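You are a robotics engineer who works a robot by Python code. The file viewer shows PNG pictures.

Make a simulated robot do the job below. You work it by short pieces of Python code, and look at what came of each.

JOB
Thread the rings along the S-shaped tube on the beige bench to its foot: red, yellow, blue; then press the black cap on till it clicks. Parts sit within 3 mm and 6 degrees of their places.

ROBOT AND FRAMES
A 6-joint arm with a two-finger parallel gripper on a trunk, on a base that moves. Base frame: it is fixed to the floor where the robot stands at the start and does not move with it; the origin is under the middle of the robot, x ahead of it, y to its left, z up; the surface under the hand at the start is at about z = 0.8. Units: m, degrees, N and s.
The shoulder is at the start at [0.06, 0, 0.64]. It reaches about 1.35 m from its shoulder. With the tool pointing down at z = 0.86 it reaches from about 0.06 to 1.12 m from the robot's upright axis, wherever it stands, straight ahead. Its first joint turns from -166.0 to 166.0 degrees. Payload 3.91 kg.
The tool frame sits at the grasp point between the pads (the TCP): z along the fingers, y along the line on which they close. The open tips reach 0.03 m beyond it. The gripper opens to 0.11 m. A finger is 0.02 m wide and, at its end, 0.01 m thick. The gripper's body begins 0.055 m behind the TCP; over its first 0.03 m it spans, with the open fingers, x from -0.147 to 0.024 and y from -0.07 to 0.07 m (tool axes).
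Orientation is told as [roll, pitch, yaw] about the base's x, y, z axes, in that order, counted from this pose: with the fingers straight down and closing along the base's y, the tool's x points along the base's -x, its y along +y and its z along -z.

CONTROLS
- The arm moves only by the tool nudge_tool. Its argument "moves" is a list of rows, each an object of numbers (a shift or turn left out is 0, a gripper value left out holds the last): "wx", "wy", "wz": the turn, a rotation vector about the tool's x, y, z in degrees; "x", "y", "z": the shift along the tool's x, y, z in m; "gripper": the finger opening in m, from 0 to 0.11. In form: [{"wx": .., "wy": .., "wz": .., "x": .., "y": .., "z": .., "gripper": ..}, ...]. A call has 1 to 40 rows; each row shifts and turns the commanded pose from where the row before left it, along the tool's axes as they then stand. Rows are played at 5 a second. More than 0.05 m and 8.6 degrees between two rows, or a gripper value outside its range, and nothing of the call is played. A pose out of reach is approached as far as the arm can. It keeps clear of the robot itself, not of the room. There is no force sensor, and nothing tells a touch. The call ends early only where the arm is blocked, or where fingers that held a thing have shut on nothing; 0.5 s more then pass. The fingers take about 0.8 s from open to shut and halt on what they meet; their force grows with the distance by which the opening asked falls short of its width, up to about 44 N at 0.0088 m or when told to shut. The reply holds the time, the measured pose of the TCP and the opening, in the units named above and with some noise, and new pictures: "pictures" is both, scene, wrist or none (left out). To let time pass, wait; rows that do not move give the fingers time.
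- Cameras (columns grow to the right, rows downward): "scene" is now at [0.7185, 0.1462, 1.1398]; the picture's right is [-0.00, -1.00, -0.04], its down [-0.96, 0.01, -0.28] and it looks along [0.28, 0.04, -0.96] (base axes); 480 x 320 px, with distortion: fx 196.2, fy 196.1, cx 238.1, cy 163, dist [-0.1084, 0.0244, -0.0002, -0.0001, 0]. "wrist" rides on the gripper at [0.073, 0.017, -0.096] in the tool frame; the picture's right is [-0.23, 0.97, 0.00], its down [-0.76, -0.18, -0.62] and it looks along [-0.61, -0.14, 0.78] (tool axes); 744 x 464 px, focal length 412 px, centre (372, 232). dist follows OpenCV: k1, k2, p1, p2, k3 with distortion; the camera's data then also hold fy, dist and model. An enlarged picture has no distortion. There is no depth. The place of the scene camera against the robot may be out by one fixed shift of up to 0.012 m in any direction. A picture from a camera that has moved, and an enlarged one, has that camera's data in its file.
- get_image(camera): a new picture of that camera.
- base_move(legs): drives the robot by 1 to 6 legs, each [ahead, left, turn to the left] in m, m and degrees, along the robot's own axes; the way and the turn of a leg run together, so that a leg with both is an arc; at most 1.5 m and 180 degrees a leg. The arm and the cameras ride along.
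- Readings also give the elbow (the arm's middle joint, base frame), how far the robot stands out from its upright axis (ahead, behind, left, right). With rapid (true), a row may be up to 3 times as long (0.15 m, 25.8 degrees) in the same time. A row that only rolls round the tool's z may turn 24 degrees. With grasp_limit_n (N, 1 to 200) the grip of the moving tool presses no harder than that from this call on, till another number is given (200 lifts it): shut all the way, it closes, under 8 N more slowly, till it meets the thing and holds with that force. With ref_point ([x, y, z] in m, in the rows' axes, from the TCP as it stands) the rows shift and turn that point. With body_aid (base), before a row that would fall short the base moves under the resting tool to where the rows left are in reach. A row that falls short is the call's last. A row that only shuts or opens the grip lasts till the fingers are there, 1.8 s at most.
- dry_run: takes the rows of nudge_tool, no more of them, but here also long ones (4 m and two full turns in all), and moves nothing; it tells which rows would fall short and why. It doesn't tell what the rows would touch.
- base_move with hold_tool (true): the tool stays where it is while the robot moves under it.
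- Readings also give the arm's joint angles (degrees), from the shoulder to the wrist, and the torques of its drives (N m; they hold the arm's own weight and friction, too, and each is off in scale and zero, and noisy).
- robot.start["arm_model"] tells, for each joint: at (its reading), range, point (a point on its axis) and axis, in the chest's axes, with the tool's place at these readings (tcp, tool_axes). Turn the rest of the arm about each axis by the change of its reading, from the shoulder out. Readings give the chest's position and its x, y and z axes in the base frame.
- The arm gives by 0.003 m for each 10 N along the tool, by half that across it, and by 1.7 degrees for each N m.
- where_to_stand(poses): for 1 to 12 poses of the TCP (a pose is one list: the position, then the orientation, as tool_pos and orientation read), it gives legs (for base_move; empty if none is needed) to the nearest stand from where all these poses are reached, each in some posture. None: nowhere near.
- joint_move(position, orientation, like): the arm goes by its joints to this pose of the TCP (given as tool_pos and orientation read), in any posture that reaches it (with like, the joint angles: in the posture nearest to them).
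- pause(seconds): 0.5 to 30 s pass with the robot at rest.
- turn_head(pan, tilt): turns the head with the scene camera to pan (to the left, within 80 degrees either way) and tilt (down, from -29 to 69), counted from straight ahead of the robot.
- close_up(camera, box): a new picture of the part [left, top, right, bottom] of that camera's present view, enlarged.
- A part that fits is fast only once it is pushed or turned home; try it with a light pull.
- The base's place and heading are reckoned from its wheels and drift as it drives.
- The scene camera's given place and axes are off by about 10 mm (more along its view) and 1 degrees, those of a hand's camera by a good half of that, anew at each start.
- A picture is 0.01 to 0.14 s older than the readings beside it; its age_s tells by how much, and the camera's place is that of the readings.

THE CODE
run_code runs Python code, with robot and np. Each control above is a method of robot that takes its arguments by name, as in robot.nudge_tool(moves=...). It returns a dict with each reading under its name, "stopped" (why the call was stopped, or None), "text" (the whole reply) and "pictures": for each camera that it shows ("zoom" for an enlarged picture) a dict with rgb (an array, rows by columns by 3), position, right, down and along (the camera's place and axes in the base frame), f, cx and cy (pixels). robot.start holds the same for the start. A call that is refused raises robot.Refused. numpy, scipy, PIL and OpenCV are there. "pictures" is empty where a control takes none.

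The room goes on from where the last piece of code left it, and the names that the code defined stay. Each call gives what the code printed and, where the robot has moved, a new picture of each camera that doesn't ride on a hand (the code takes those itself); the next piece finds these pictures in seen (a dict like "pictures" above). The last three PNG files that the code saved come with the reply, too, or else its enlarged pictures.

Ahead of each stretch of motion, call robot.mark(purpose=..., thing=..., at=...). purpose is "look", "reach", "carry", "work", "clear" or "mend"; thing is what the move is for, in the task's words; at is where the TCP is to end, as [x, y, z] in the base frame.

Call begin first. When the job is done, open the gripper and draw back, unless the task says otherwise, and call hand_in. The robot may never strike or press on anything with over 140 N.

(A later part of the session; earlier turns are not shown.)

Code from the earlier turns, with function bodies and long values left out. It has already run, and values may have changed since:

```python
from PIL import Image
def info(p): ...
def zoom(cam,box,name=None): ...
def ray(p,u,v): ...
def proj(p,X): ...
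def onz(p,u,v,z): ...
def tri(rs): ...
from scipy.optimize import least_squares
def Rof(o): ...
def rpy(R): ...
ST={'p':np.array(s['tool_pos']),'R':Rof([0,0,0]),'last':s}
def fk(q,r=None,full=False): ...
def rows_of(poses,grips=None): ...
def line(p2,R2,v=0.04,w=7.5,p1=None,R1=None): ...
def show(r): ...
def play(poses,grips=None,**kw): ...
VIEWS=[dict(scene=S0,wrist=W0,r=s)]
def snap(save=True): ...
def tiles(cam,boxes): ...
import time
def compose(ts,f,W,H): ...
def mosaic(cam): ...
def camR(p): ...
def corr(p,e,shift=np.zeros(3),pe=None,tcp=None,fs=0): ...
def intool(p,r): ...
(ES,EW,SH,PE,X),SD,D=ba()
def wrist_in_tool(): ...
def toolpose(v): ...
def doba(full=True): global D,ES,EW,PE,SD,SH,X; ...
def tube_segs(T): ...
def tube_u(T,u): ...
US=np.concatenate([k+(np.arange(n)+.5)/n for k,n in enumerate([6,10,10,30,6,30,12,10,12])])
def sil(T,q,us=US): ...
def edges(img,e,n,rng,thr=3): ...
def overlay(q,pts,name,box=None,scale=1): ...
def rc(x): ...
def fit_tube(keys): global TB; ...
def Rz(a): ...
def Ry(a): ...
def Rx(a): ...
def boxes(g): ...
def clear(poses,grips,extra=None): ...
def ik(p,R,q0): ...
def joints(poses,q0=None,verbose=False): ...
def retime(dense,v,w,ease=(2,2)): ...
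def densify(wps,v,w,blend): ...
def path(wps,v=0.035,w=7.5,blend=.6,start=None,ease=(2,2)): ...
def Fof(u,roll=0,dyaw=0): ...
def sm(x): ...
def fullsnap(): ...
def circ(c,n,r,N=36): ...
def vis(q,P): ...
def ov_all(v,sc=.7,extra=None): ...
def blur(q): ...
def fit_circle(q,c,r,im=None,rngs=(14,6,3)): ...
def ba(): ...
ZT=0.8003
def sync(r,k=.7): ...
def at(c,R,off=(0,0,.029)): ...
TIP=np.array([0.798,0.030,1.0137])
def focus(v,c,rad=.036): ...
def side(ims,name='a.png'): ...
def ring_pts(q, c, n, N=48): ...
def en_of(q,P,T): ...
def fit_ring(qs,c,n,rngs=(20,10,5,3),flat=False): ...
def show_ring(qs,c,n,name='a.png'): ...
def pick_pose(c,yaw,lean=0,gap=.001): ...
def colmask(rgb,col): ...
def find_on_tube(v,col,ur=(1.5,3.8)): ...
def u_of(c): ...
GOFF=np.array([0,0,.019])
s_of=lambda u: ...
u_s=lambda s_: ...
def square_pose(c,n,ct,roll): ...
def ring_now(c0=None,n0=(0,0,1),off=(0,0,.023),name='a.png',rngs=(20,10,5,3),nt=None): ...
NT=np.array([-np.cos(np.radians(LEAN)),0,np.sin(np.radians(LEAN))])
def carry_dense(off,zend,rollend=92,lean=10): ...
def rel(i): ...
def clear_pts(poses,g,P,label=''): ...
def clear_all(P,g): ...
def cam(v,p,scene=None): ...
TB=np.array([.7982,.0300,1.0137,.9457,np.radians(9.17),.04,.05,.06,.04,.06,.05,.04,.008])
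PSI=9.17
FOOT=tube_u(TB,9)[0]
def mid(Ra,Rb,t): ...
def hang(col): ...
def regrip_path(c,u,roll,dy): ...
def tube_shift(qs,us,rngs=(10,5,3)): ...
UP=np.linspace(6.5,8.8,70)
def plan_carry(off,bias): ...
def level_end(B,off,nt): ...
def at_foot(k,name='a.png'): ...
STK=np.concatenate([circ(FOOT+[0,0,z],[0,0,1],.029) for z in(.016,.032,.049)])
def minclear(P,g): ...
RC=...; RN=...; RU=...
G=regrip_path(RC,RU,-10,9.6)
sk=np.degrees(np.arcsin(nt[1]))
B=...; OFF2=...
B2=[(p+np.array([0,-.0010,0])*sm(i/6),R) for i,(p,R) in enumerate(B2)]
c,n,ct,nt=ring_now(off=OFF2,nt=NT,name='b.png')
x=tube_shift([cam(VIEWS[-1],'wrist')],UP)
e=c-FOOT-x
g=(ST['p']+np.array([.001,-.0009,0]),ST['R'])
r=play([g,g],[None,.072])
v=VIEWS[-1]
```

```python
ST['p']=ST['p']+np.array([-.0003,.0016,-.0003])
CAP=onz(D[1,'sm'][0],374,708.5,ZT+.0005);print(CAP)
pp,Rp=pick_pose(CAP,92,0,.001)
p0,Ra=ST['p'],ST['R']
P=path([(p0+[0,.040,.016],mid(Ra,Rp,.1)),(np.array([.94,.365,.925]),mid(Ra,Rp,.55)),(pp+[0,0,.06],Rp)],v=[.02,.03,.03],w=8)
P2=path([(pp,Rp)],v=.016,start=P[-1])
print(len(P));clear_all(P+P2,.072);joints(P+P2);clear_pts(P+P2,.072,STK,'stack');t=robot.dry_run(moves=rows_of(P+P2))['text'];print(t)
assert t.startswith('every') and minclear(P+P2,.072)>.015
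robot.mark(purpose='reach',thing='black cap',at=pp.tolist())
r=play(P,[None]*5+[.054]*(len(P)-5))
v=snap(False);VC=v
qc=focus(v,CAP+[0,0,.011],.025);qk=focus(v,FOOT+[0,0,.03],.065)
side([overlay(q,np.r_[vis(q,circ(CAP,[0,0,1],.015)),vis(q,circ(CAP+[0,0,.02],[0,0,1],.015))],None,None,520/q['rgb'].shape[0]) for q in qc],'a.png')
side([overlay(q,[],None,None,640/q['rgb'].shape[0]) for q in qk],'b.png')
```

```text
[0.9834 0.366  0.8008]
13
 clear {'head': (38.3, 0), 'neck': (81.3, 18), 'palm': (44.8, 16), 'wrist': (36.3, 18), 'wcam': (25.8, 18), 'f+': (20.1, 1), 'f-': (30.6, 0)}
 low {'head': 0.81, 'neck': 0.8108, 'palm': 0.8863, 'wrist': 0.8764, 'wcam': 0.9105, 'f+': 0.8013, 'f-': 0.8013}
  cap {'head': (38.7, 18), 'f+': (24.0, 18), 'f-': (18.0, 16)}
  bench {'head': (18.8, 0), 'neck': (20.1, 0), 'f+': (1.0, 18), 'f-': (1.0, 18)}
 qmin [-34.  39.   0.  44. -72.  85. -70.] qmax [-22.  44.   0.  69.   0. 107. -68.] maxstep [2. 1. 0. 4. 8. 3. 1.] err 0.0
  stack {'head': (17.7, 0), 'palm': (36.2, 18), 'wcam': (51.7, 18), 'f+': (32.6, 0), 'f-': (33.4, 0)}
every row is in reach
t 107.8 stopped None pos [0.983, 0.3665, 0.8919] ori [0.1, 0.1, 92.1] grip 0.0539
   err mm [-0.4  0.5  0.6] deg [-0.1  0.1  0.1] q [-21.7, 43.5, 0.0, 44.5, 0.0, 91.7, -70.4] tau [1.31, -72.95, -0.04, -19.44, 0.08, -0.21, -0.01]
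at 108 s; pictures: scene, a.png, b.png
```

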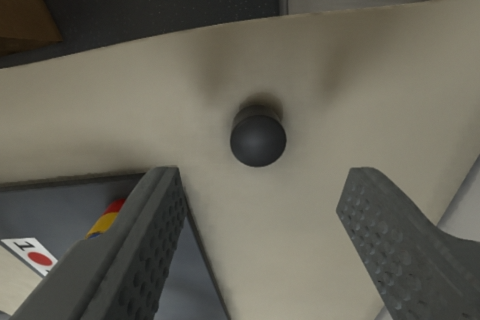

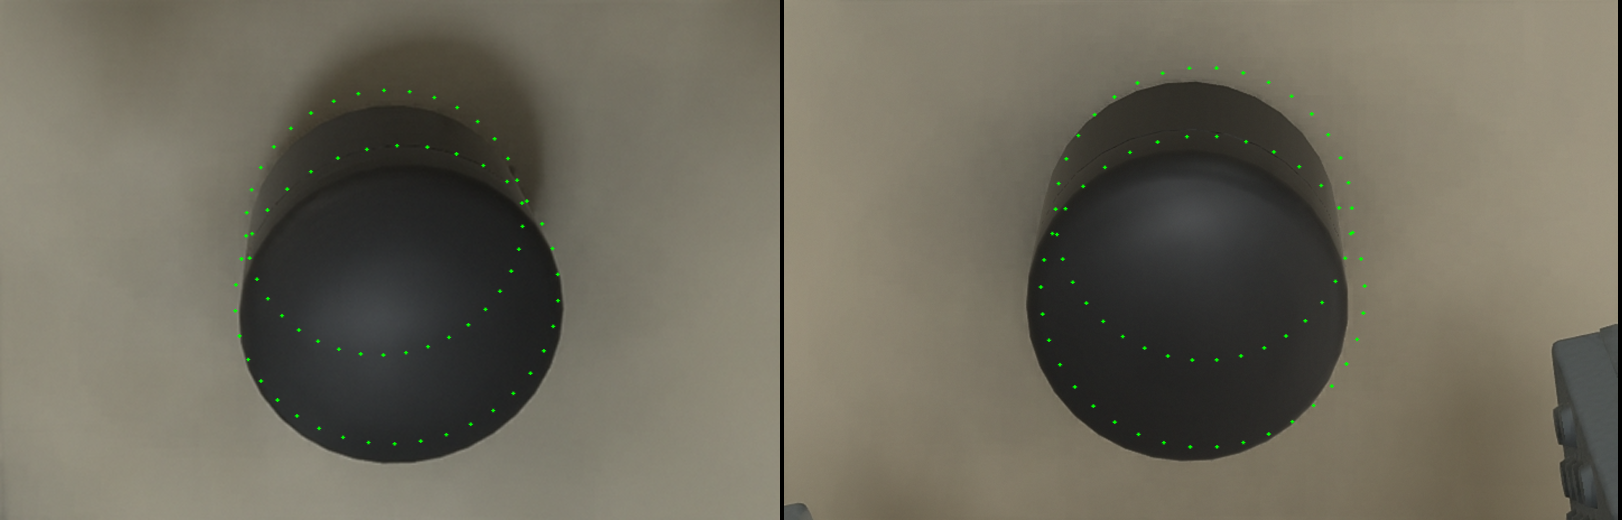

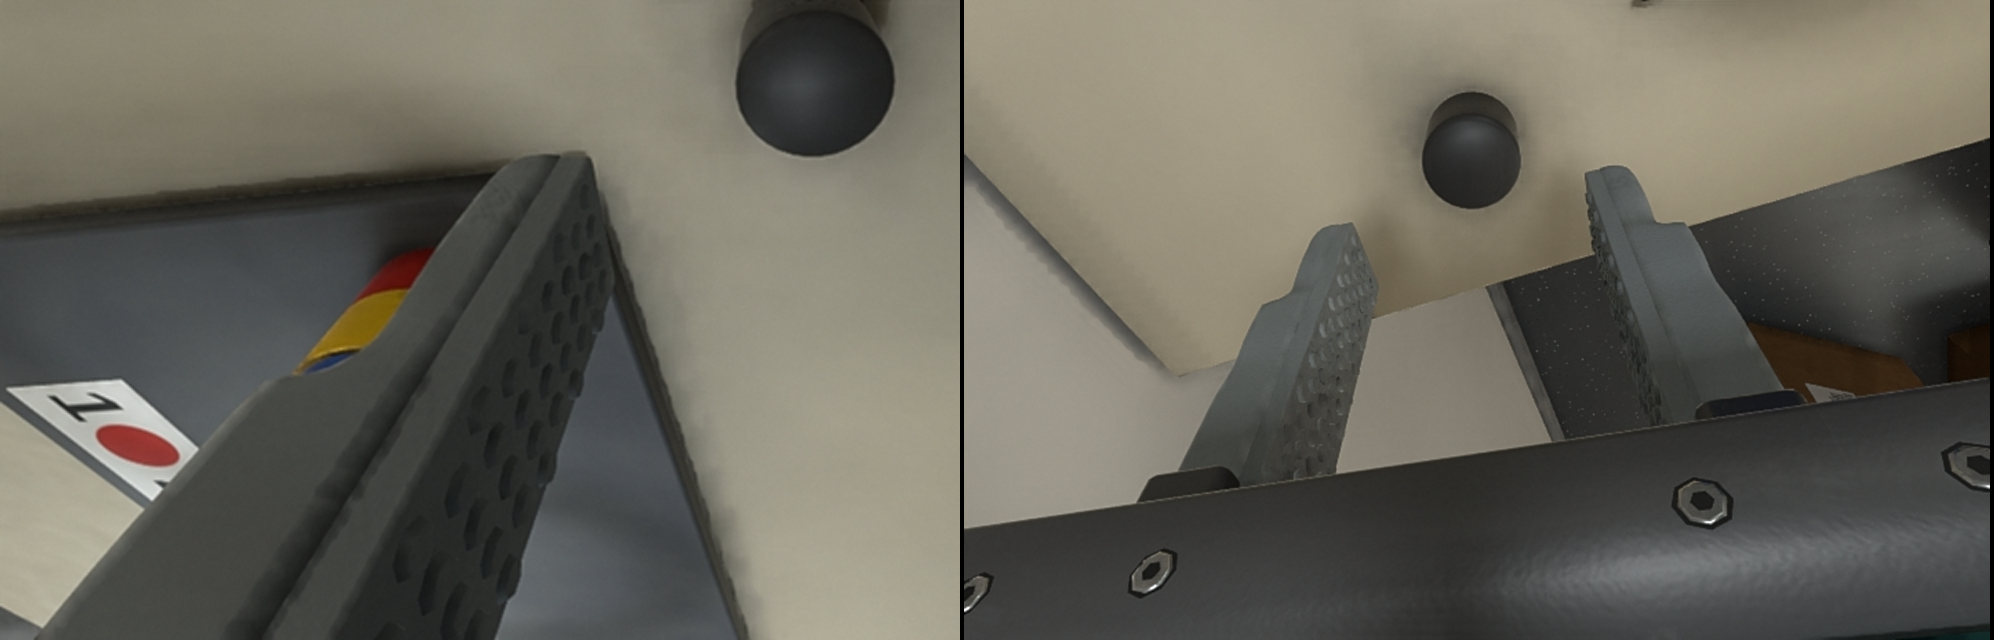

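```python
HC=.0195
def cap_pts(q,c,n,hc,N=60):
    n=n/np.linalg.norm(n);o=q['position'];P=[];T=[];K=[]
    for h,sg in((0,1),(hc,-1)):
        cc=c+h*n;p=circ(cc,n,.015,N);P.append(p);T.append(np.cross(n,p-cc)/.015);K.append(sg*np.sum((o-p)*(p-cc),1)>0)
    return np.concatenate(P),np.concatenate(T),np.concatenate(K)
def fit_cap(qs,c,n=np.array([0,0,1.]),rngs=(25,12,5,3),free=False):
    x=np.r_[c,HC];ims=[blur(q) for q in qs]
    for rng in rngs:
        M=[]
        for q,im in zip(qs,ims):
            P,T,K=cap_pts(q,x[:3],n,x[3]);m,ok=edges(im,*en_of(q,P,T),rng,3);M.append((m,ok&K))
        def f(x):
            r=[[(x[3]-HC)/(.003 if free else 1e-5)]]
            for q,(m,ok) in zip(qs,M):
                P,T,K=cap_pts(q,x[:3],n,x[3]);e,n_=en_of(q,P,T);r.append(np.sum((e-m)*n_,1)[ok])
            return np.concatenate(r)
        so=least_squares(f,x,x_scale=1e-3,loss='cauchy',f_scale=rng/4);x=so.x
    print(' cap',x,len(so.fun),round(float(np.median(np.abs(so.fun))),2));return x
tp,tR=toolpose(VC);print('tool err',tp-ST['p'])
for qq in(qc[:1],qc[1:],qc): x=fit_cap(qq,CAP,free=True);print(tR.T@(x[:3]-tp))
```

```text
tool err [0.0005 0.0017 0.0004]
 cap [0.9839 0.3644 0.8004 0.0214] 59 0.24
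[0.0034 0.     0.0913]
 cap [0.9851 0.3675 0.7992 0.0208] 61 0.25
[ 0.0003 -0.0013  0.0925]
 cap [0.9844 0.3656 0.8059 0.0182] 76 0.83
[ 0.0022 -0.0005  0.0858]
at 108 s; pictures: none, as the robot has not moved
```

```python
HC=.021
pp=ST['p']+ST['R']@np.array([.0004,-.0012,.060])
r=play(path([(pp,Rp)],v=.016,ease=(1,2)))
def cap_now(off,name='a.png',rngs=(25,12,5,3),free=False):
    v=snap(False);tp,tR=toolpose(v);c0=tp+tR@np.array(off);qs=focus(v,c0+[0,0,.003],.03);v['qs']=qs
    x=fit_cap(qs[-1:],c0,-tR[:,2],rngs,free);ims=[]
    for q in qs:
        P,T,K=cap_pts(q,x[:3],-tR[:,2],x[3]);us=[u for u in US if (tube_u(TB,u)[0]-q['position'])@q['along']>.015]
        pts=np.r_[vis(q,P[K]),vis(q,circ(TIP,[0,0,1],.007,16))]
        if us: pts=np.r_[pts,sil(TB,q,us)[0]]
        ims.append(overlay(q,pts,None,None,520/q['rgb'].shape[0]))
    side(ims,name);print(' in tool',tR.T@(x[:3]-tp),'tool err',np.round((tp-ST['p'])*1e3,1));return x[:3],tR.T@(x[:3]-tp)
c,ct=cap_now((0,0,.031),'b.png',free=True)
assert np.linalg.norm(ct-[0,0,.031])<.003
r=play([(ST['p'],ST['R'])],[.020])
c,ct=cap_now((0,0,.031),free=True)
```

```text
t 109.5 stopped None pos [0.9841, 0.3668, 0.8308] ori [0.1, 0.0, 91.9] grip 0.0539
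   err mm [-0.5  1.2 -0.5] deg [-0.   0.1 -0.1] q [-21.6, 43.1, 0.0, 51.5, 0.1, 85.2, -70.4] tau [0.79, -73.39, 0.28, -20.93, 0.29, 0.01, 0.07]
 cap [0.9854 0.3665 0.7995 0.0213] 61 0.43
 in tool [-0.001  -0.0005  0.0328] tool err [ 0.4 -0.1  1. ]
t 110.0 stopped None pos [0.9841, 0.3669, 0.8307] ori [0.1, 0.0, 91.9] grip 0.0287
   err mm [-0.5  1.3 -0.6] deg [-0.   0.1 -0.1] q [-21.6, 43.1, 0.0, 51.5, 0.0, 85.3, -70.4] tau [1.07, -73.55, -0.12, -20.63, 0.25, 0.1, -0.02]
 cap [0.985  0.3659 0.7998 0.0213] 59 0.4
 in tool [-0.0005 -0.0002  0.0324] tool err [ 0.4 -0.1  0.9]
at 110 s; pictures: scene, b.png, a.png
```

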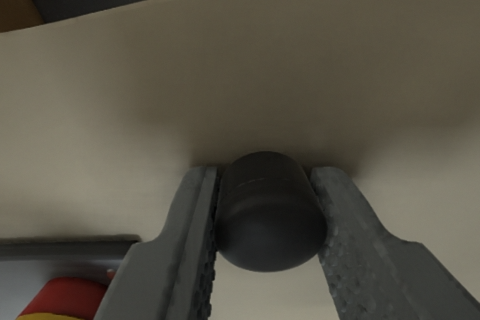

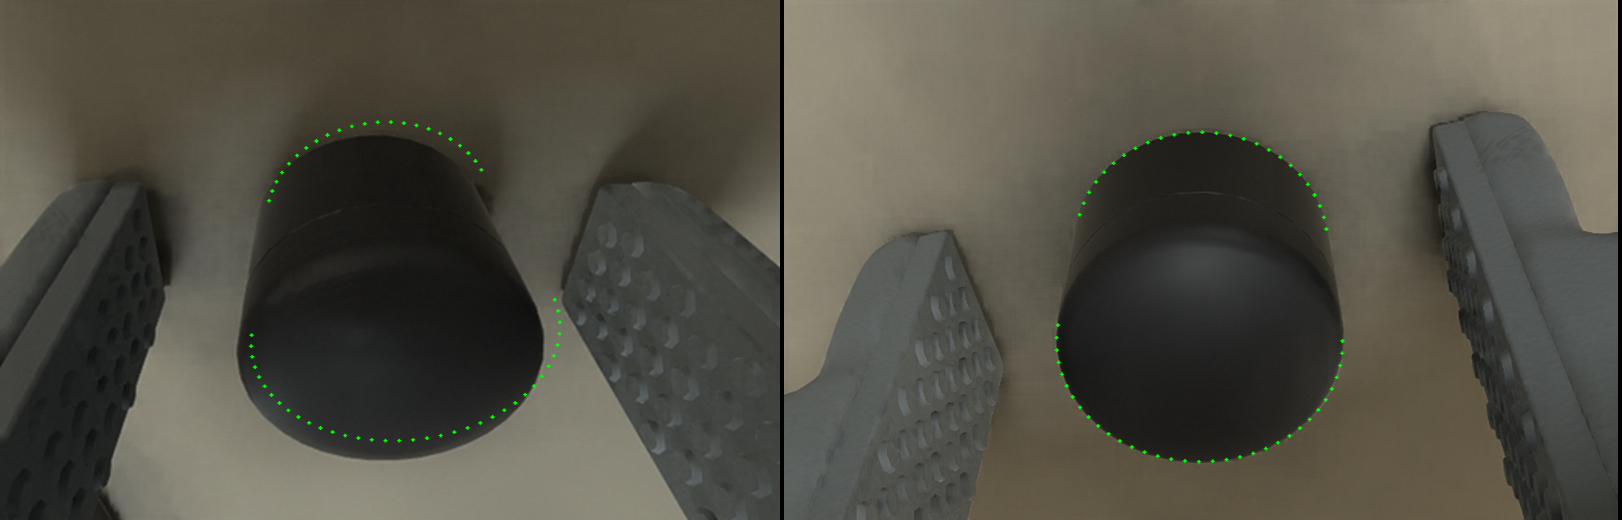

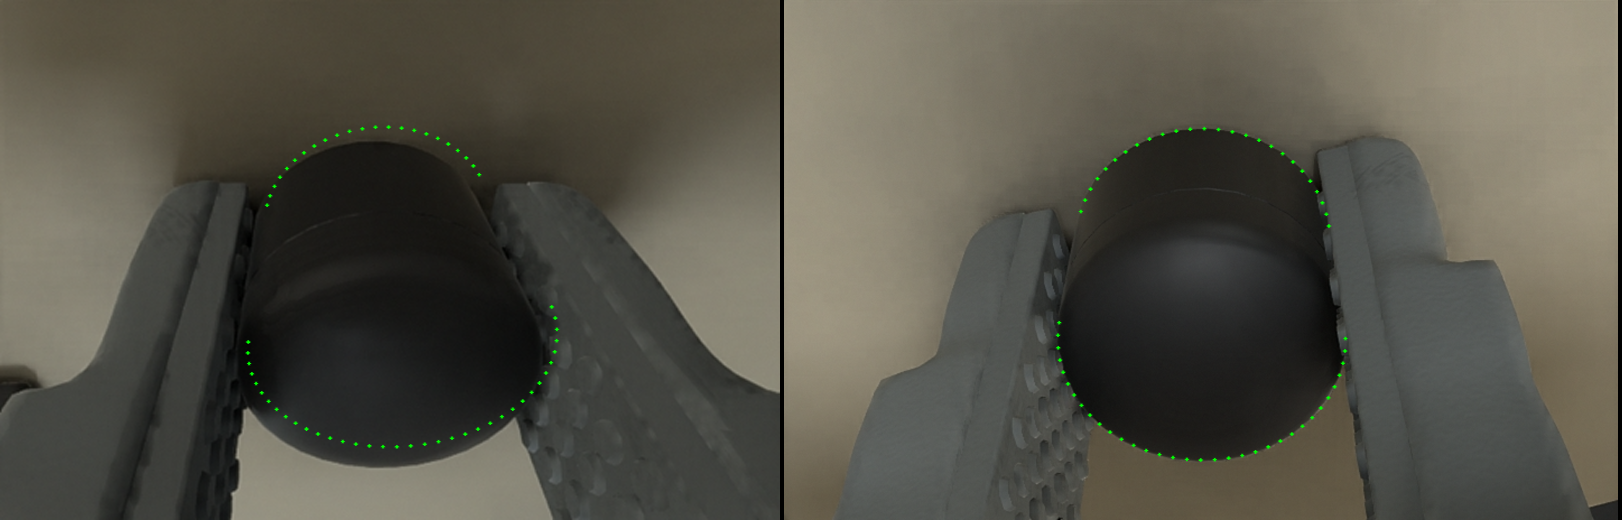

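```python
v=VIEWS[-1];qn=cam(v,zoom('scene',[0,230,135,320]),True)
# stored: wrist view after blue's release, scene view mid-S with blue
ib=[i for i,w_ in enumerate(VIEWS) if w_ is VC][0]-1
qb=VIEWS[ib]['qs'][0];qm=VIEWS[ib-2]['qs'][0]
def cyl_sil(q,c,z0,z1,N=10):
    d=np.array(c[:2])-q['position'][:2];L=np.linalg.norm(d);d/=L;sa=.026/L;out=[]
    for sg in(1,-1):
        e=np.array(c[:2])+.026*(sg*np.array([-d[1],d[0]])*np.sqrt(1-sa*sa)-d*sa);out+=[np.r_[e,z] for z in np.linspace(z0,z1,N)]
    return np.array(out)
ims=[]
for q,x in((qn,np.zeros(3)),(qb,np.array([.00023,.0006,-.00036])),(qm,tube_shift([qm],np.linspace(8.2,8.6,20)))):
    pts=[]
    for k,o in enumerate([(-.0019,-.0017),(0,.0005),(.0011,-.0008)]):
        c=FOOT+x+[o[0],o[1],.0003+.016*k];pts.append(cyl_sil(q,c,c[2]+.001,c[2]+.015,5))
        for h in(.0005,.0155):
            p=circ(c+[0,0,h],[0,0,1],.026,48);pts.append(p[np.sum((q['position']-p)[:,:2]*(p-c)[:,:2],1)>0])
    ims.append((q,vis(q,np.concatenate(pts))))
overlay(*ims[0],'a.png',None,2.5);overlay(*ims[1],'b.png',[230,140,560,400],3.5);overlay(*ims[2],'c.png',[360,10,480,130],7);
```

```text
tube shift [ 0.43 -0.93 -0.  ] 6 0.03843928311276598
at 110 s; pictures: a.png, b.png, c.png
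```

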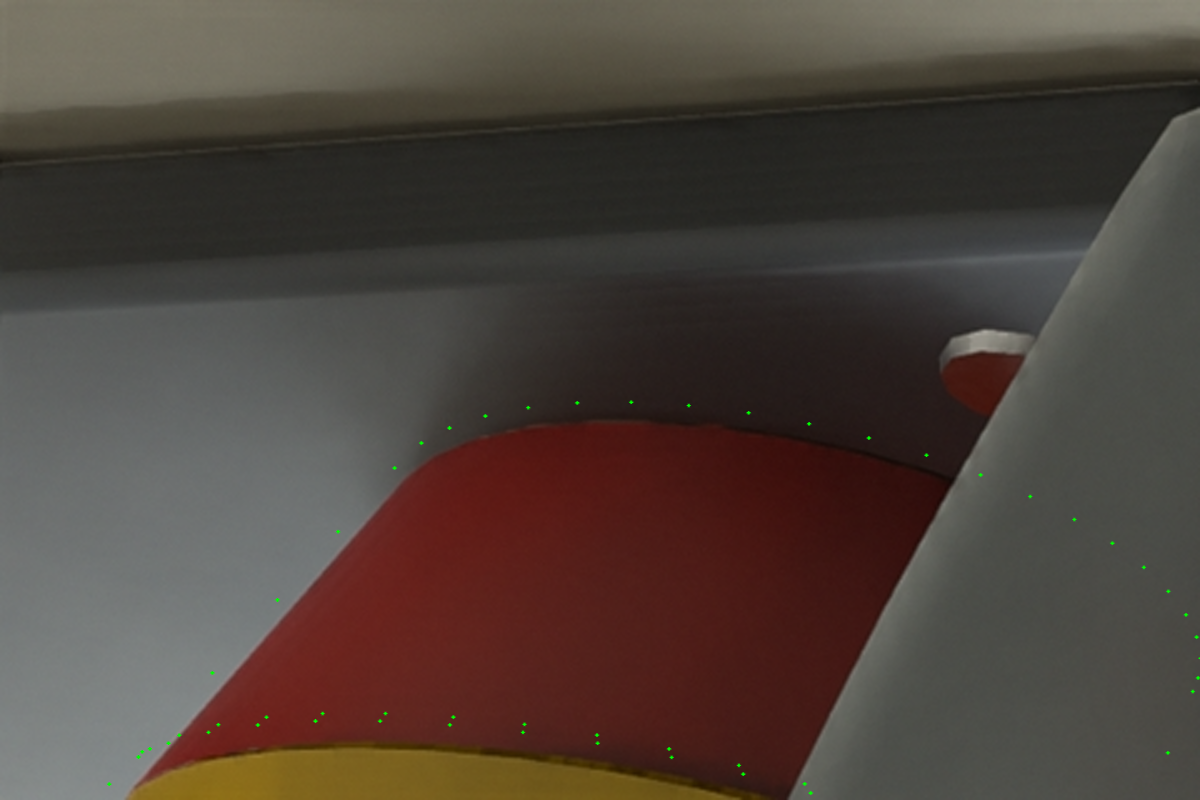

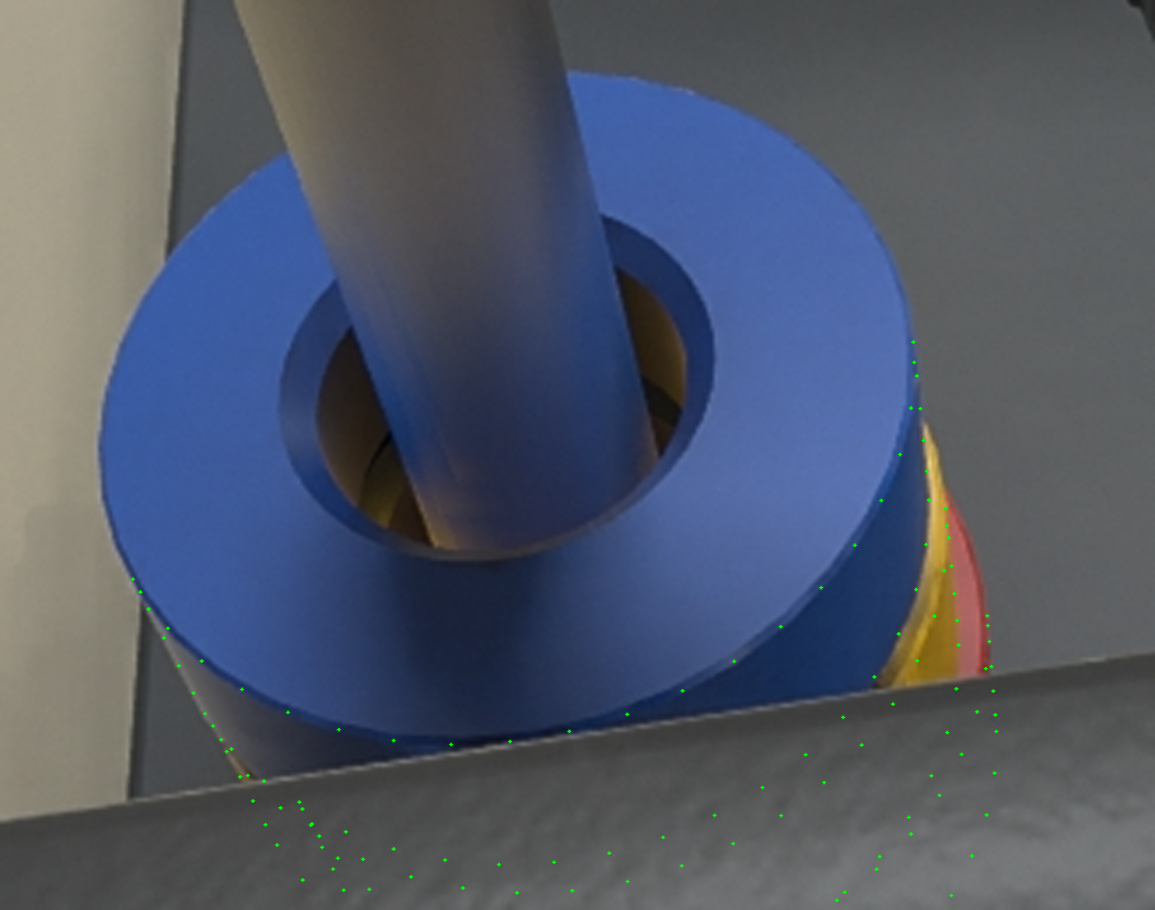

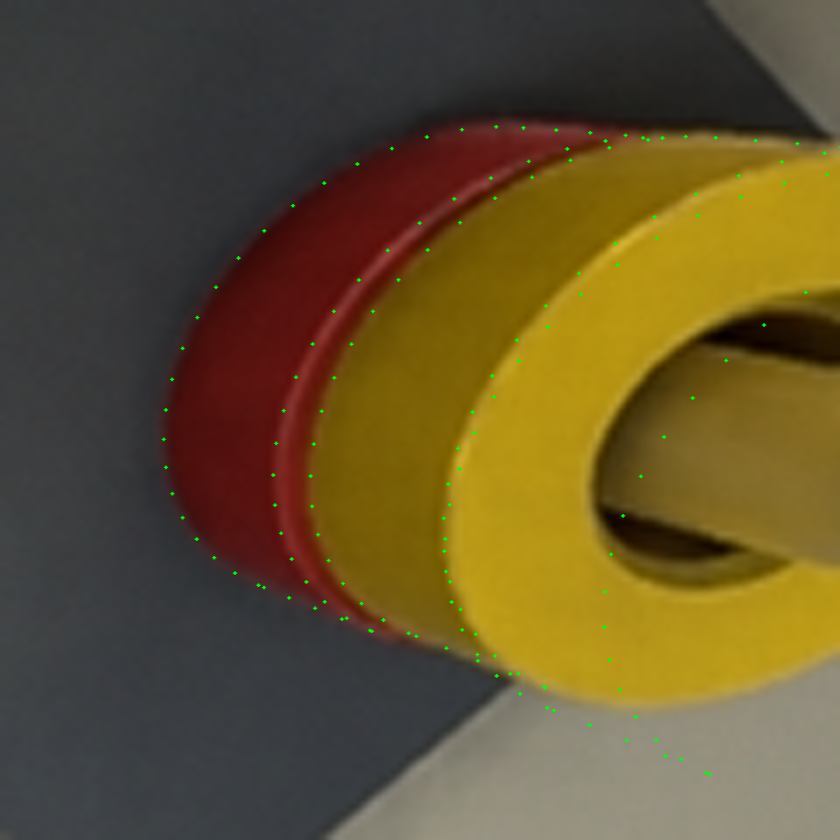

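```python
COFF=np.array([-.0002,0,.0318]);Rc=Rof([0,0,PSI+90])
P=path([at([.985,.364,.975],Rp,COFF),at([.90,.21,1.05],mid(Rp,Rc,.5),COFF),at(TIP+[.006,.012,.045],Rc,COFF),at(TIP+[0,0,.030],Rc,COFF)],v=[.03,.038,.035,.012],blend=.8)
print(len(P));clear(P,.03);joints(P);assert minclear(P,.03)>.017
robot.mark(purpose='carry',thing='black cap',at=at(TIP,Rc,COFF)[0].tolist())
r=play(P)
c,ct=cap_now(COFF,rngs=(8,4,3))
v=VIEWS[-1];v['wm']=mosaic('wrist');q=cam(v,'wm');overlay(q,sil(TB,q)[0],'b.png',None,.75);
```

```text
20
 clear {'head': (86.6, 1), 'neck': (83.2, 0), 'palm': (44.8, 0), 'wrist': (40.3, 0), 'wcam': (28.3, 0), 'f+': (32.6, 19), 'f-': (32.5, 19)}
 low {'head': 0.8507, 'neck': 0.9361, 'palm': 0.8961, 'wrist': 0.9411, 'wcam': 0.9203, 'f+': 0.8111, 'f-': 0.8111}
 qmin [-22.  14.   0.  24.   0.  86. -97.] qmax [ -2.  48.   0.  72.   0. 108. -70.] maxstep [2. 4. 0. 7. 0. 5. 3.] err 0.0
t 115.2 stopped None pos [0.7977, 0.0303, 1.0751] ori [-0.2, -0.3, 99.2] grip 0.0287
   err mm [-0.3  0.5 -0.4] deg [ 0.33 -0.15  0.03] q [-2.3, 14.1, 0.0, 72.3, 0.3, 93.2, -96.9] tau [0.7, -45.51, 0.35, -20.28, 0.28, 0.07, 0.11]
 cap [0.7999 0.0315 1.0441 0.021 ] 56 0.43
 in tool [-0.0003 -0.0001  0.0319] tool err [1.7 1.2 0.5]
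at 115 s; pictures: scene, a.png, b.png
```

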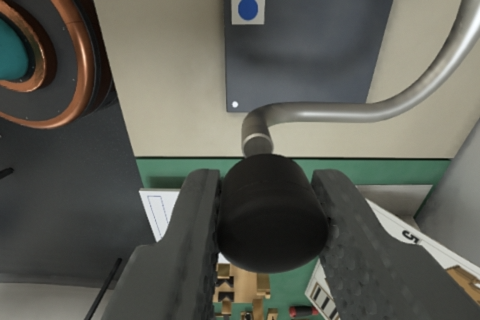

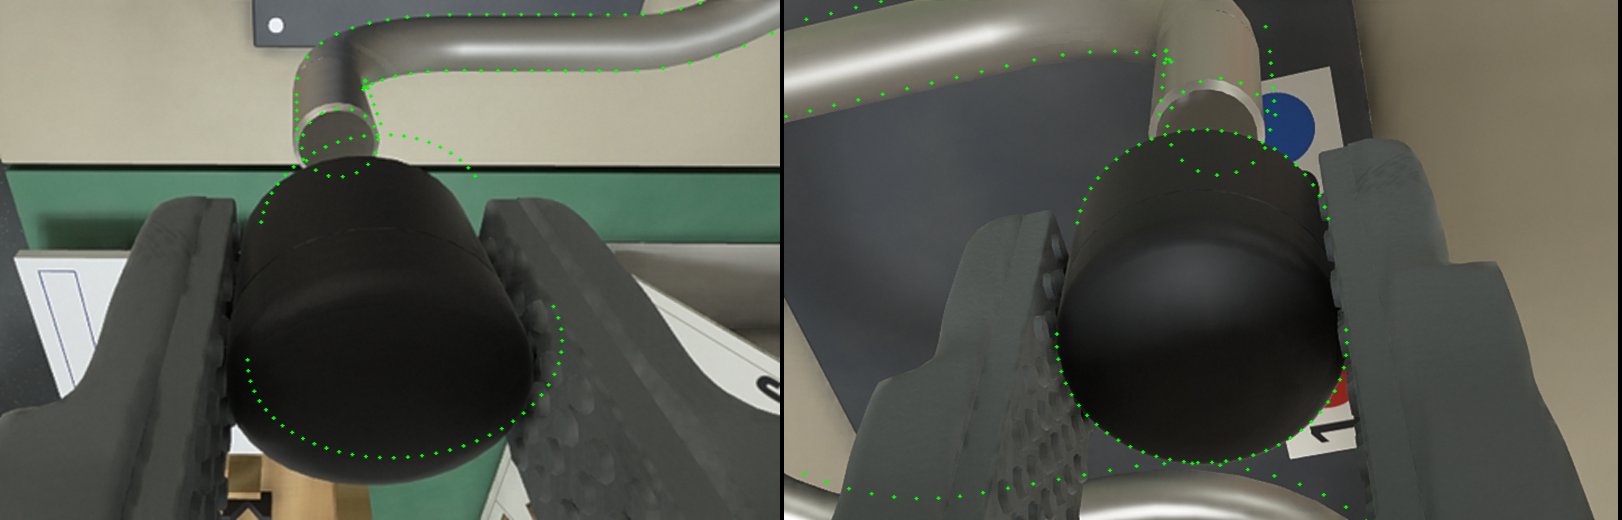

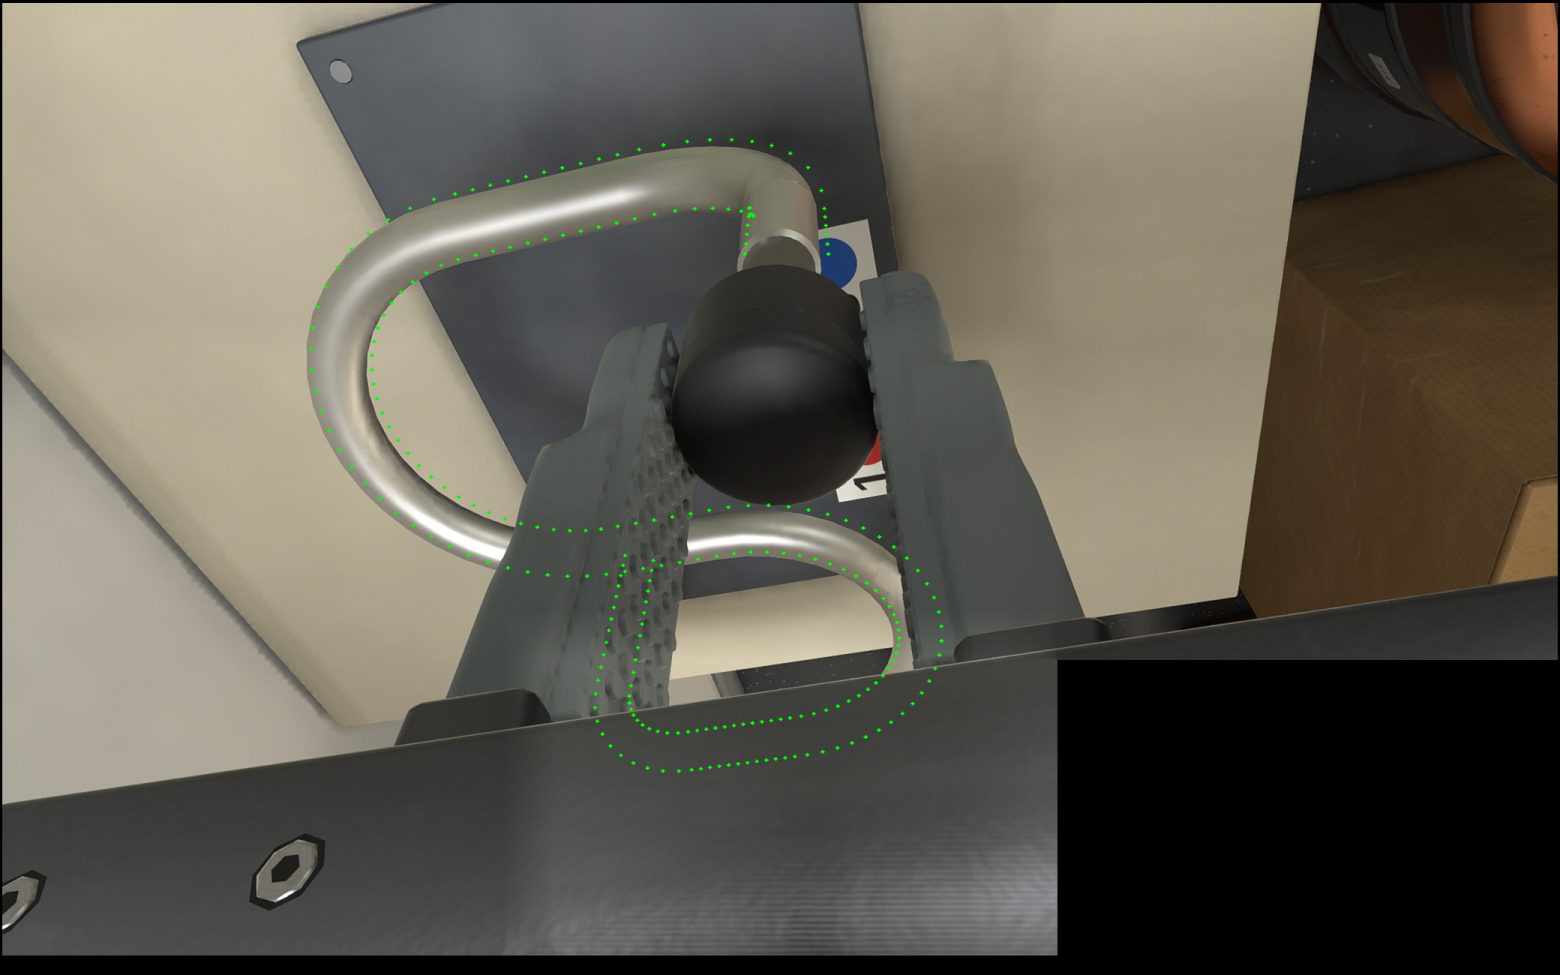

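```python
UT=np.r_[np.linspace(.15,1.15,14),np.linspace(1.6,3.75,60),np.linspace(4.5,5.3,20)]
def cap_vs_tip(off,name='a.png'):
    c,ct=cap_now(off,name,rngs=(25,12,6,3));v=VIEWS[-1]
    qs=[cam(v,zoom('wrist',b),False) for b in([130,0,440,193],[130,140,440,333])]
    x=tube_shift(qs,UT,(16,8,4,2));e=c-(TB[:3]+x);print(' cap bottom vs tip top mm',np.round(e*1e3,2),' true tool err',np.round((toolpose(v)[0]-x-ST['p'])*1e3,1));return e,ct
e,ct=cap_vs_tip(COFF)
g=ST['p']-e+[0,0,.003]
r=play(path([(g,Rc)],v=.009,ease=(1,2)))
e,ct=cap_vs_tip(COFF)
```

```text
cap [0.7999 0.0315 1.0441 0.021 ] 56 0.44
 in tool [-0.0003 -0.0001  0.0319] tool err [1.7 1.2 0.5]
 tube shift [1.59 1.15 0.91] 183 0.2649637274523295
 cap bottom vs tip top mm [ 0.1   0.36 29.47]  true tool err [ 0.1  0.1 -0.5]
t 116.5 stopped None pos [0.7967, 0.0297, 1.0487] ori [-0.2, -0.4, 99.2] grip 0.0287
   err mm [-1.2  0.3 -0.3] deg [ 0.43 -0.13  0.03] q [-2.2, 13.8, 0.0, 75.5, 0.3, 90.3, -97.0] tau [1.14, -45.02, -0.44, -20.32, 0.29, 0.04, -0.04]
 cap [0.798  0.0288 1.0158 0.021 ] 58 0.53
 in tool [-0.0003 -0.0001  0.0319] tool err [-0.  -1.1 -1.3]
 tube shift [-0.47 -0.95 -1.5 ] 170 0.31417476759729296
 cap bottom vs tip top mm [ 0.26 -0.26  3.65]  true tool err [ 0.4 -0.2  0.2]
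at 116 s; pictures: scene, a.png
```

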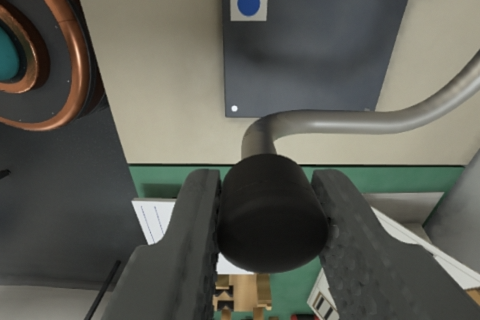

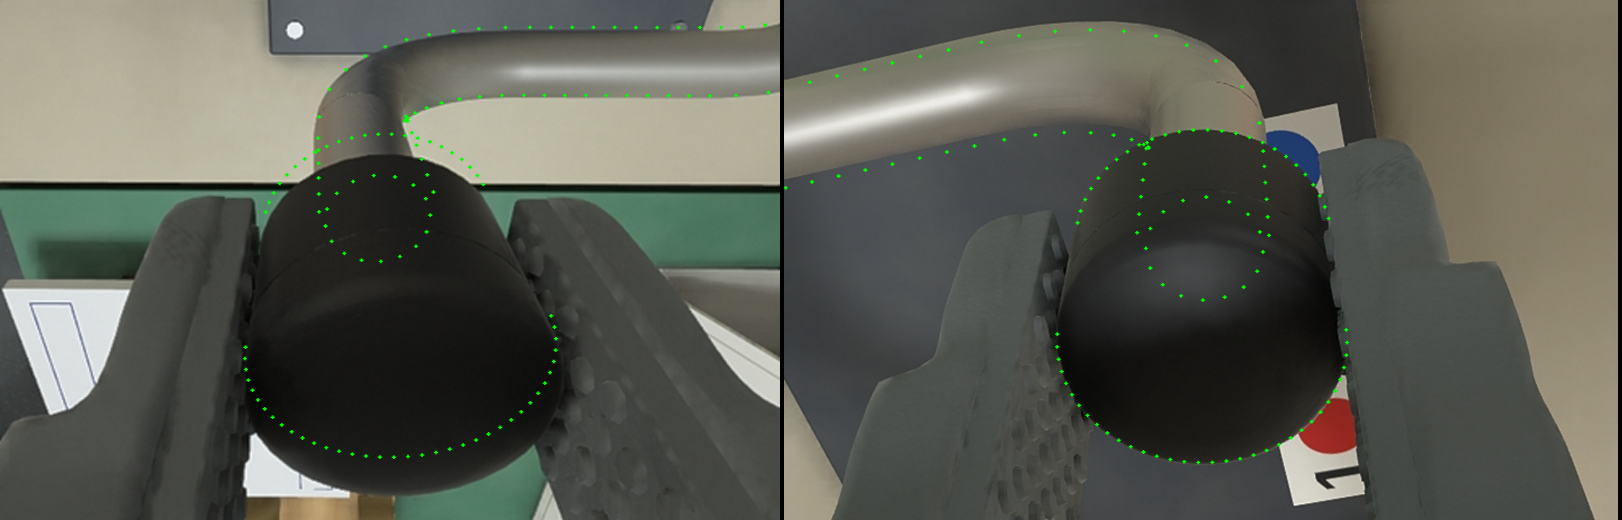

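```python
v=VIEWS[-1];q=v['qs'][-1];tp,tR=toolpose(v)
for h in(.012,.013,.014,.015,.016): print(h,proj(q,circ(tp+tR@ct+[0,0,h],[0,0,1],.015,200))[:,1].min()*520/464,'seam seen 189')
robot.mark(purpose='work',thing='black cap',at=(ST['p']-[0,0,.0185]).tolist())
Z0=ST['p']-e
r=play(path([(Z0-[0,0,.010],Rc)],v=.003,ease=(1,1)))
e,ct=cap_vs_tip(COFF)
```

```text
0.012 179.06243220662407 seam seen 189
0.013 183.55511419655141 seam seen 189
0.014 188.1061959416941 seam seen 189
0.015 192.71682358691743 seam seen 189
0.016 197.3881734666802 seam seen 189
t 118.0 stopped None pos [0.7983, 0.0307, 1.0348] ori [-0.2, -0.4, 99.2] grip 0.0287
   err mm [ 0.6  1.  -0.6] deg [ 0.43 -0.13  0.03] q [-2.3, 13.7, 0.0, 77.1, 0.3, 88.9, -96.9] tau [1.04, -45.16, -0.37, -20.36, 0.23, 0.08, 0.02]
 cap [0.7976 0.0297 1.0037 0.021 ] 60 0.49
 in tool [-0.0003 -0.0001  0.0319] tool err [-0.2 -0.5  0.2]
 tube shift [-0.77 -0.95  0.24] 175 0.2863347842789465
 cap bottom vs tip top mm [  0.14   0.69 -10.27]  true tool err [ 0.6  0.5 -0. ]
at 118 s; pictures: scene, a.png
```

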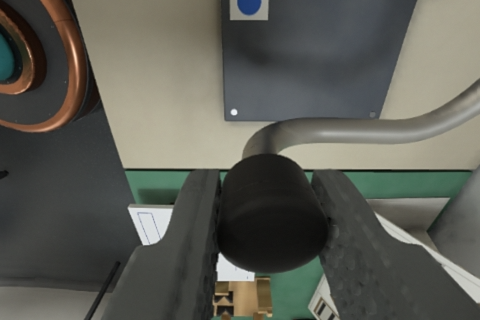

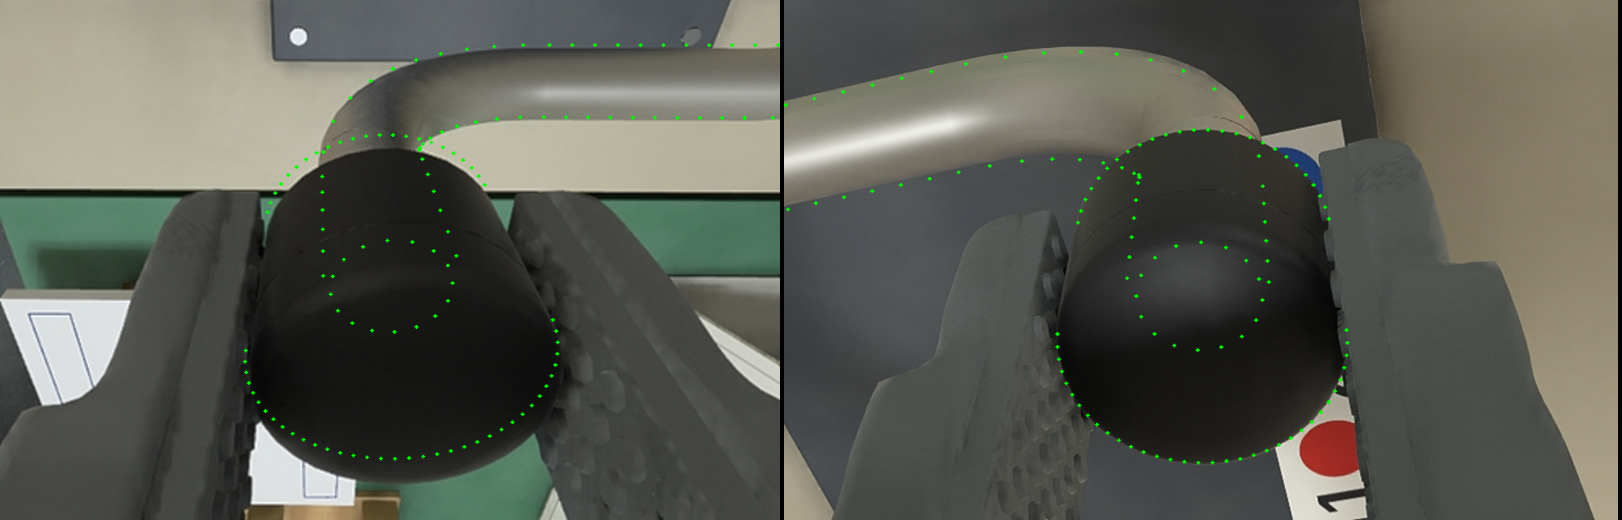

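```python
r=play(path([(Z0-[0,0,.022],Rc)],v=.0025,ease=(0,1)))
e,ct=cap_vs_tip(COFF)
```

```text
t 119.5 stopped None pos [0.7974, 0.0299, 1.0298] ori [-0.3, -0.3, 99.2] grip 0.0287
   err mm [-0.3  0.2  6.4] deg [ 0.34 -0.25  0.03] q [-2.3, 13.7, 0.0, 77.8, 0.2, 88.1, -96.9] tau [2.91, -33.78, 0.22, -13.14, -0.45, 0.42, -0.01]
 cap [0.7983 0.0311 0.9979 0.021 ] 58 0.48
 in tool [-0.0003 -0.0001  0.0319] tool err [0.5 0.9 6.4]
 tube shift [0.15 0.25 0.33] 183 0.27345918273789865
 cap bottom vs tip top mm [ -0.06   0.81 -16.16]  true tool err [0.3 0.6 6.1]
at 120 s; pictures: scene, a.png
```

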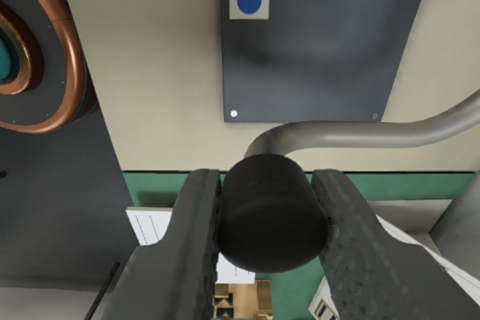

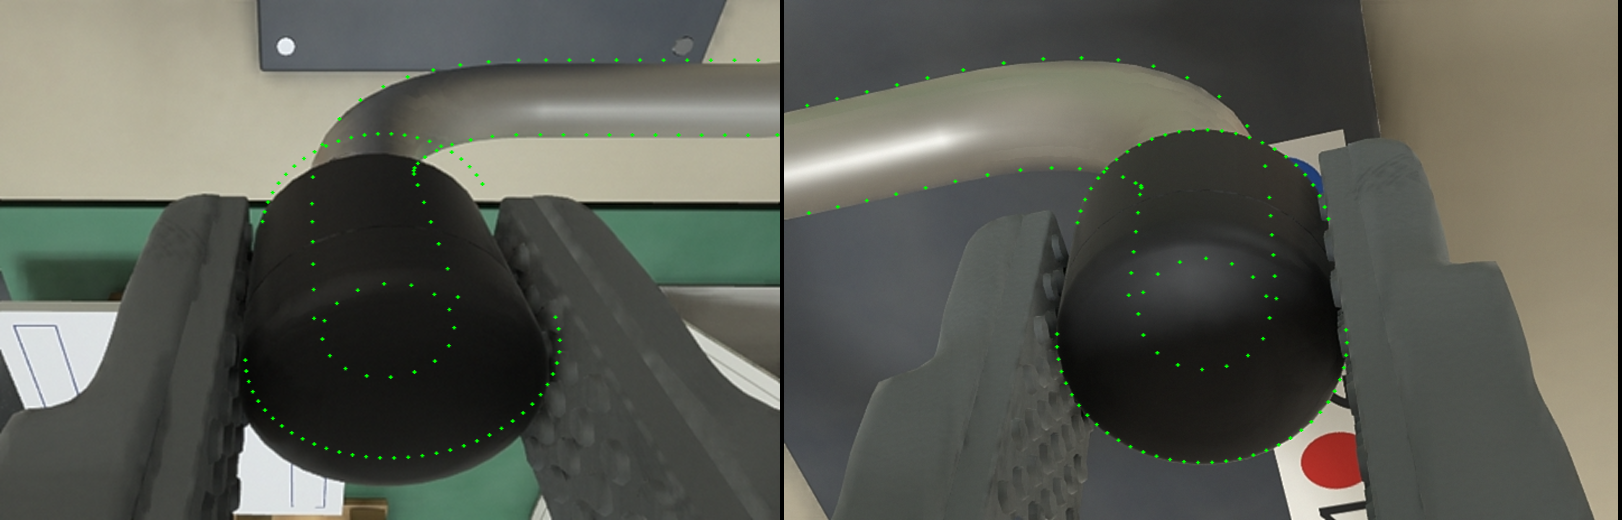

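```python
r=play(path([(Z0-[0,0,.0275],Rc)],v=.002,ease=(0,0)))
e,ct=cap_vs_tip(COFF)
```

```text
t 120.4 stopped None pos [0.7972, 0.0311, 1.0292] ori [-0.5, -0.3, 99.1] grip 0.0287
   err mm [-0.5  1.4 11.3] deg [ 0.38 -0.45 -0.07] q [-2.2, 13.7, 0.0, 77.9, 0.4, 87.8, -96.9] tau [2.67, -24.92, -0.14, -7.38, -0.22, 0.5, 0.0]
 cap [0.7982 0.0299 0.9967 0.021 ] 58 0.35
 in tool [-0.0003 -0.0001  0.0316] tool err [ 0.3 -0.3 10.4]
 tube shift [-0.05 -0.96 -0.66] 183 0.2733715002530455
 cap bottom vs tip top mm [  0.05   0.85 -16.35]  true tool err [ 0.3  0.6 11. ]
at 120 s; pictures: scene, a.png
```

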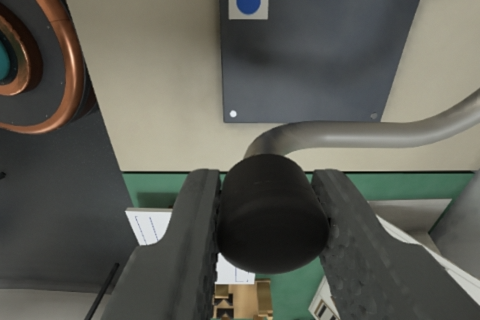

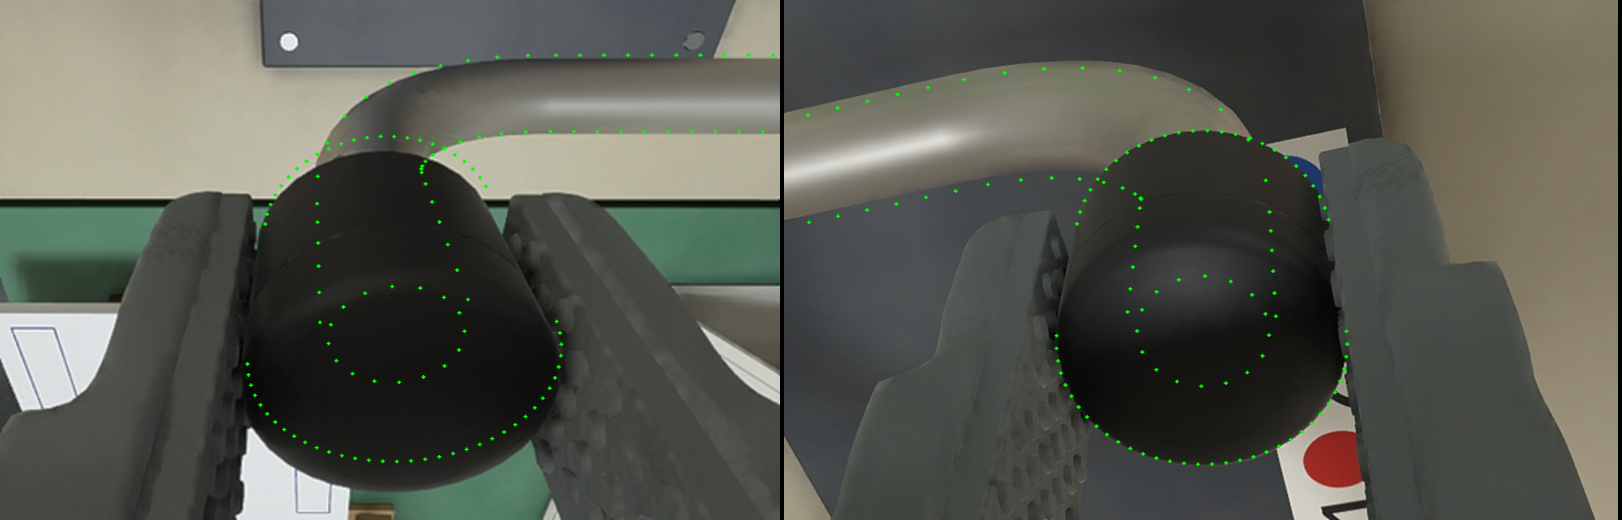

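```python
r=play(path([(Z0-[0,0,.0132],Rc)],v=.004,ease=(0,2)))
e,ct=cap_vs_tip(COFF)
```

```text
t 121.6 stopped None pos [0.7973, 0.031, 1.029] ori [-0.2, -0.3, 99.2] grip 0.0289
   err mm [-0.4  1.3 -3.2] deg [ 0.33 -0.15  0.03] q [-2.3, 13.6, 0.0, 77.9, 0.3, 88.1, -96.9] tau [1.11, -50.75, -0.03, -25.23, 0.16, -0.71, 0.0]
 cap [0.7983 0.0312 0.9979 0.021 ] 59 0.36
 in tool [-0.0003 -0.0001  0.0309] tool err [ 0.6  1.  -3.4]
 tube shift [0.04 0.46 0.12] 182 0.25363316851929524
 cap bottom vs tip top mm [  0.07   0.74 -15.96]  true tool err [ 0.5  0.5 -3.5]
at 122 s; pictures: scene, a.png
```

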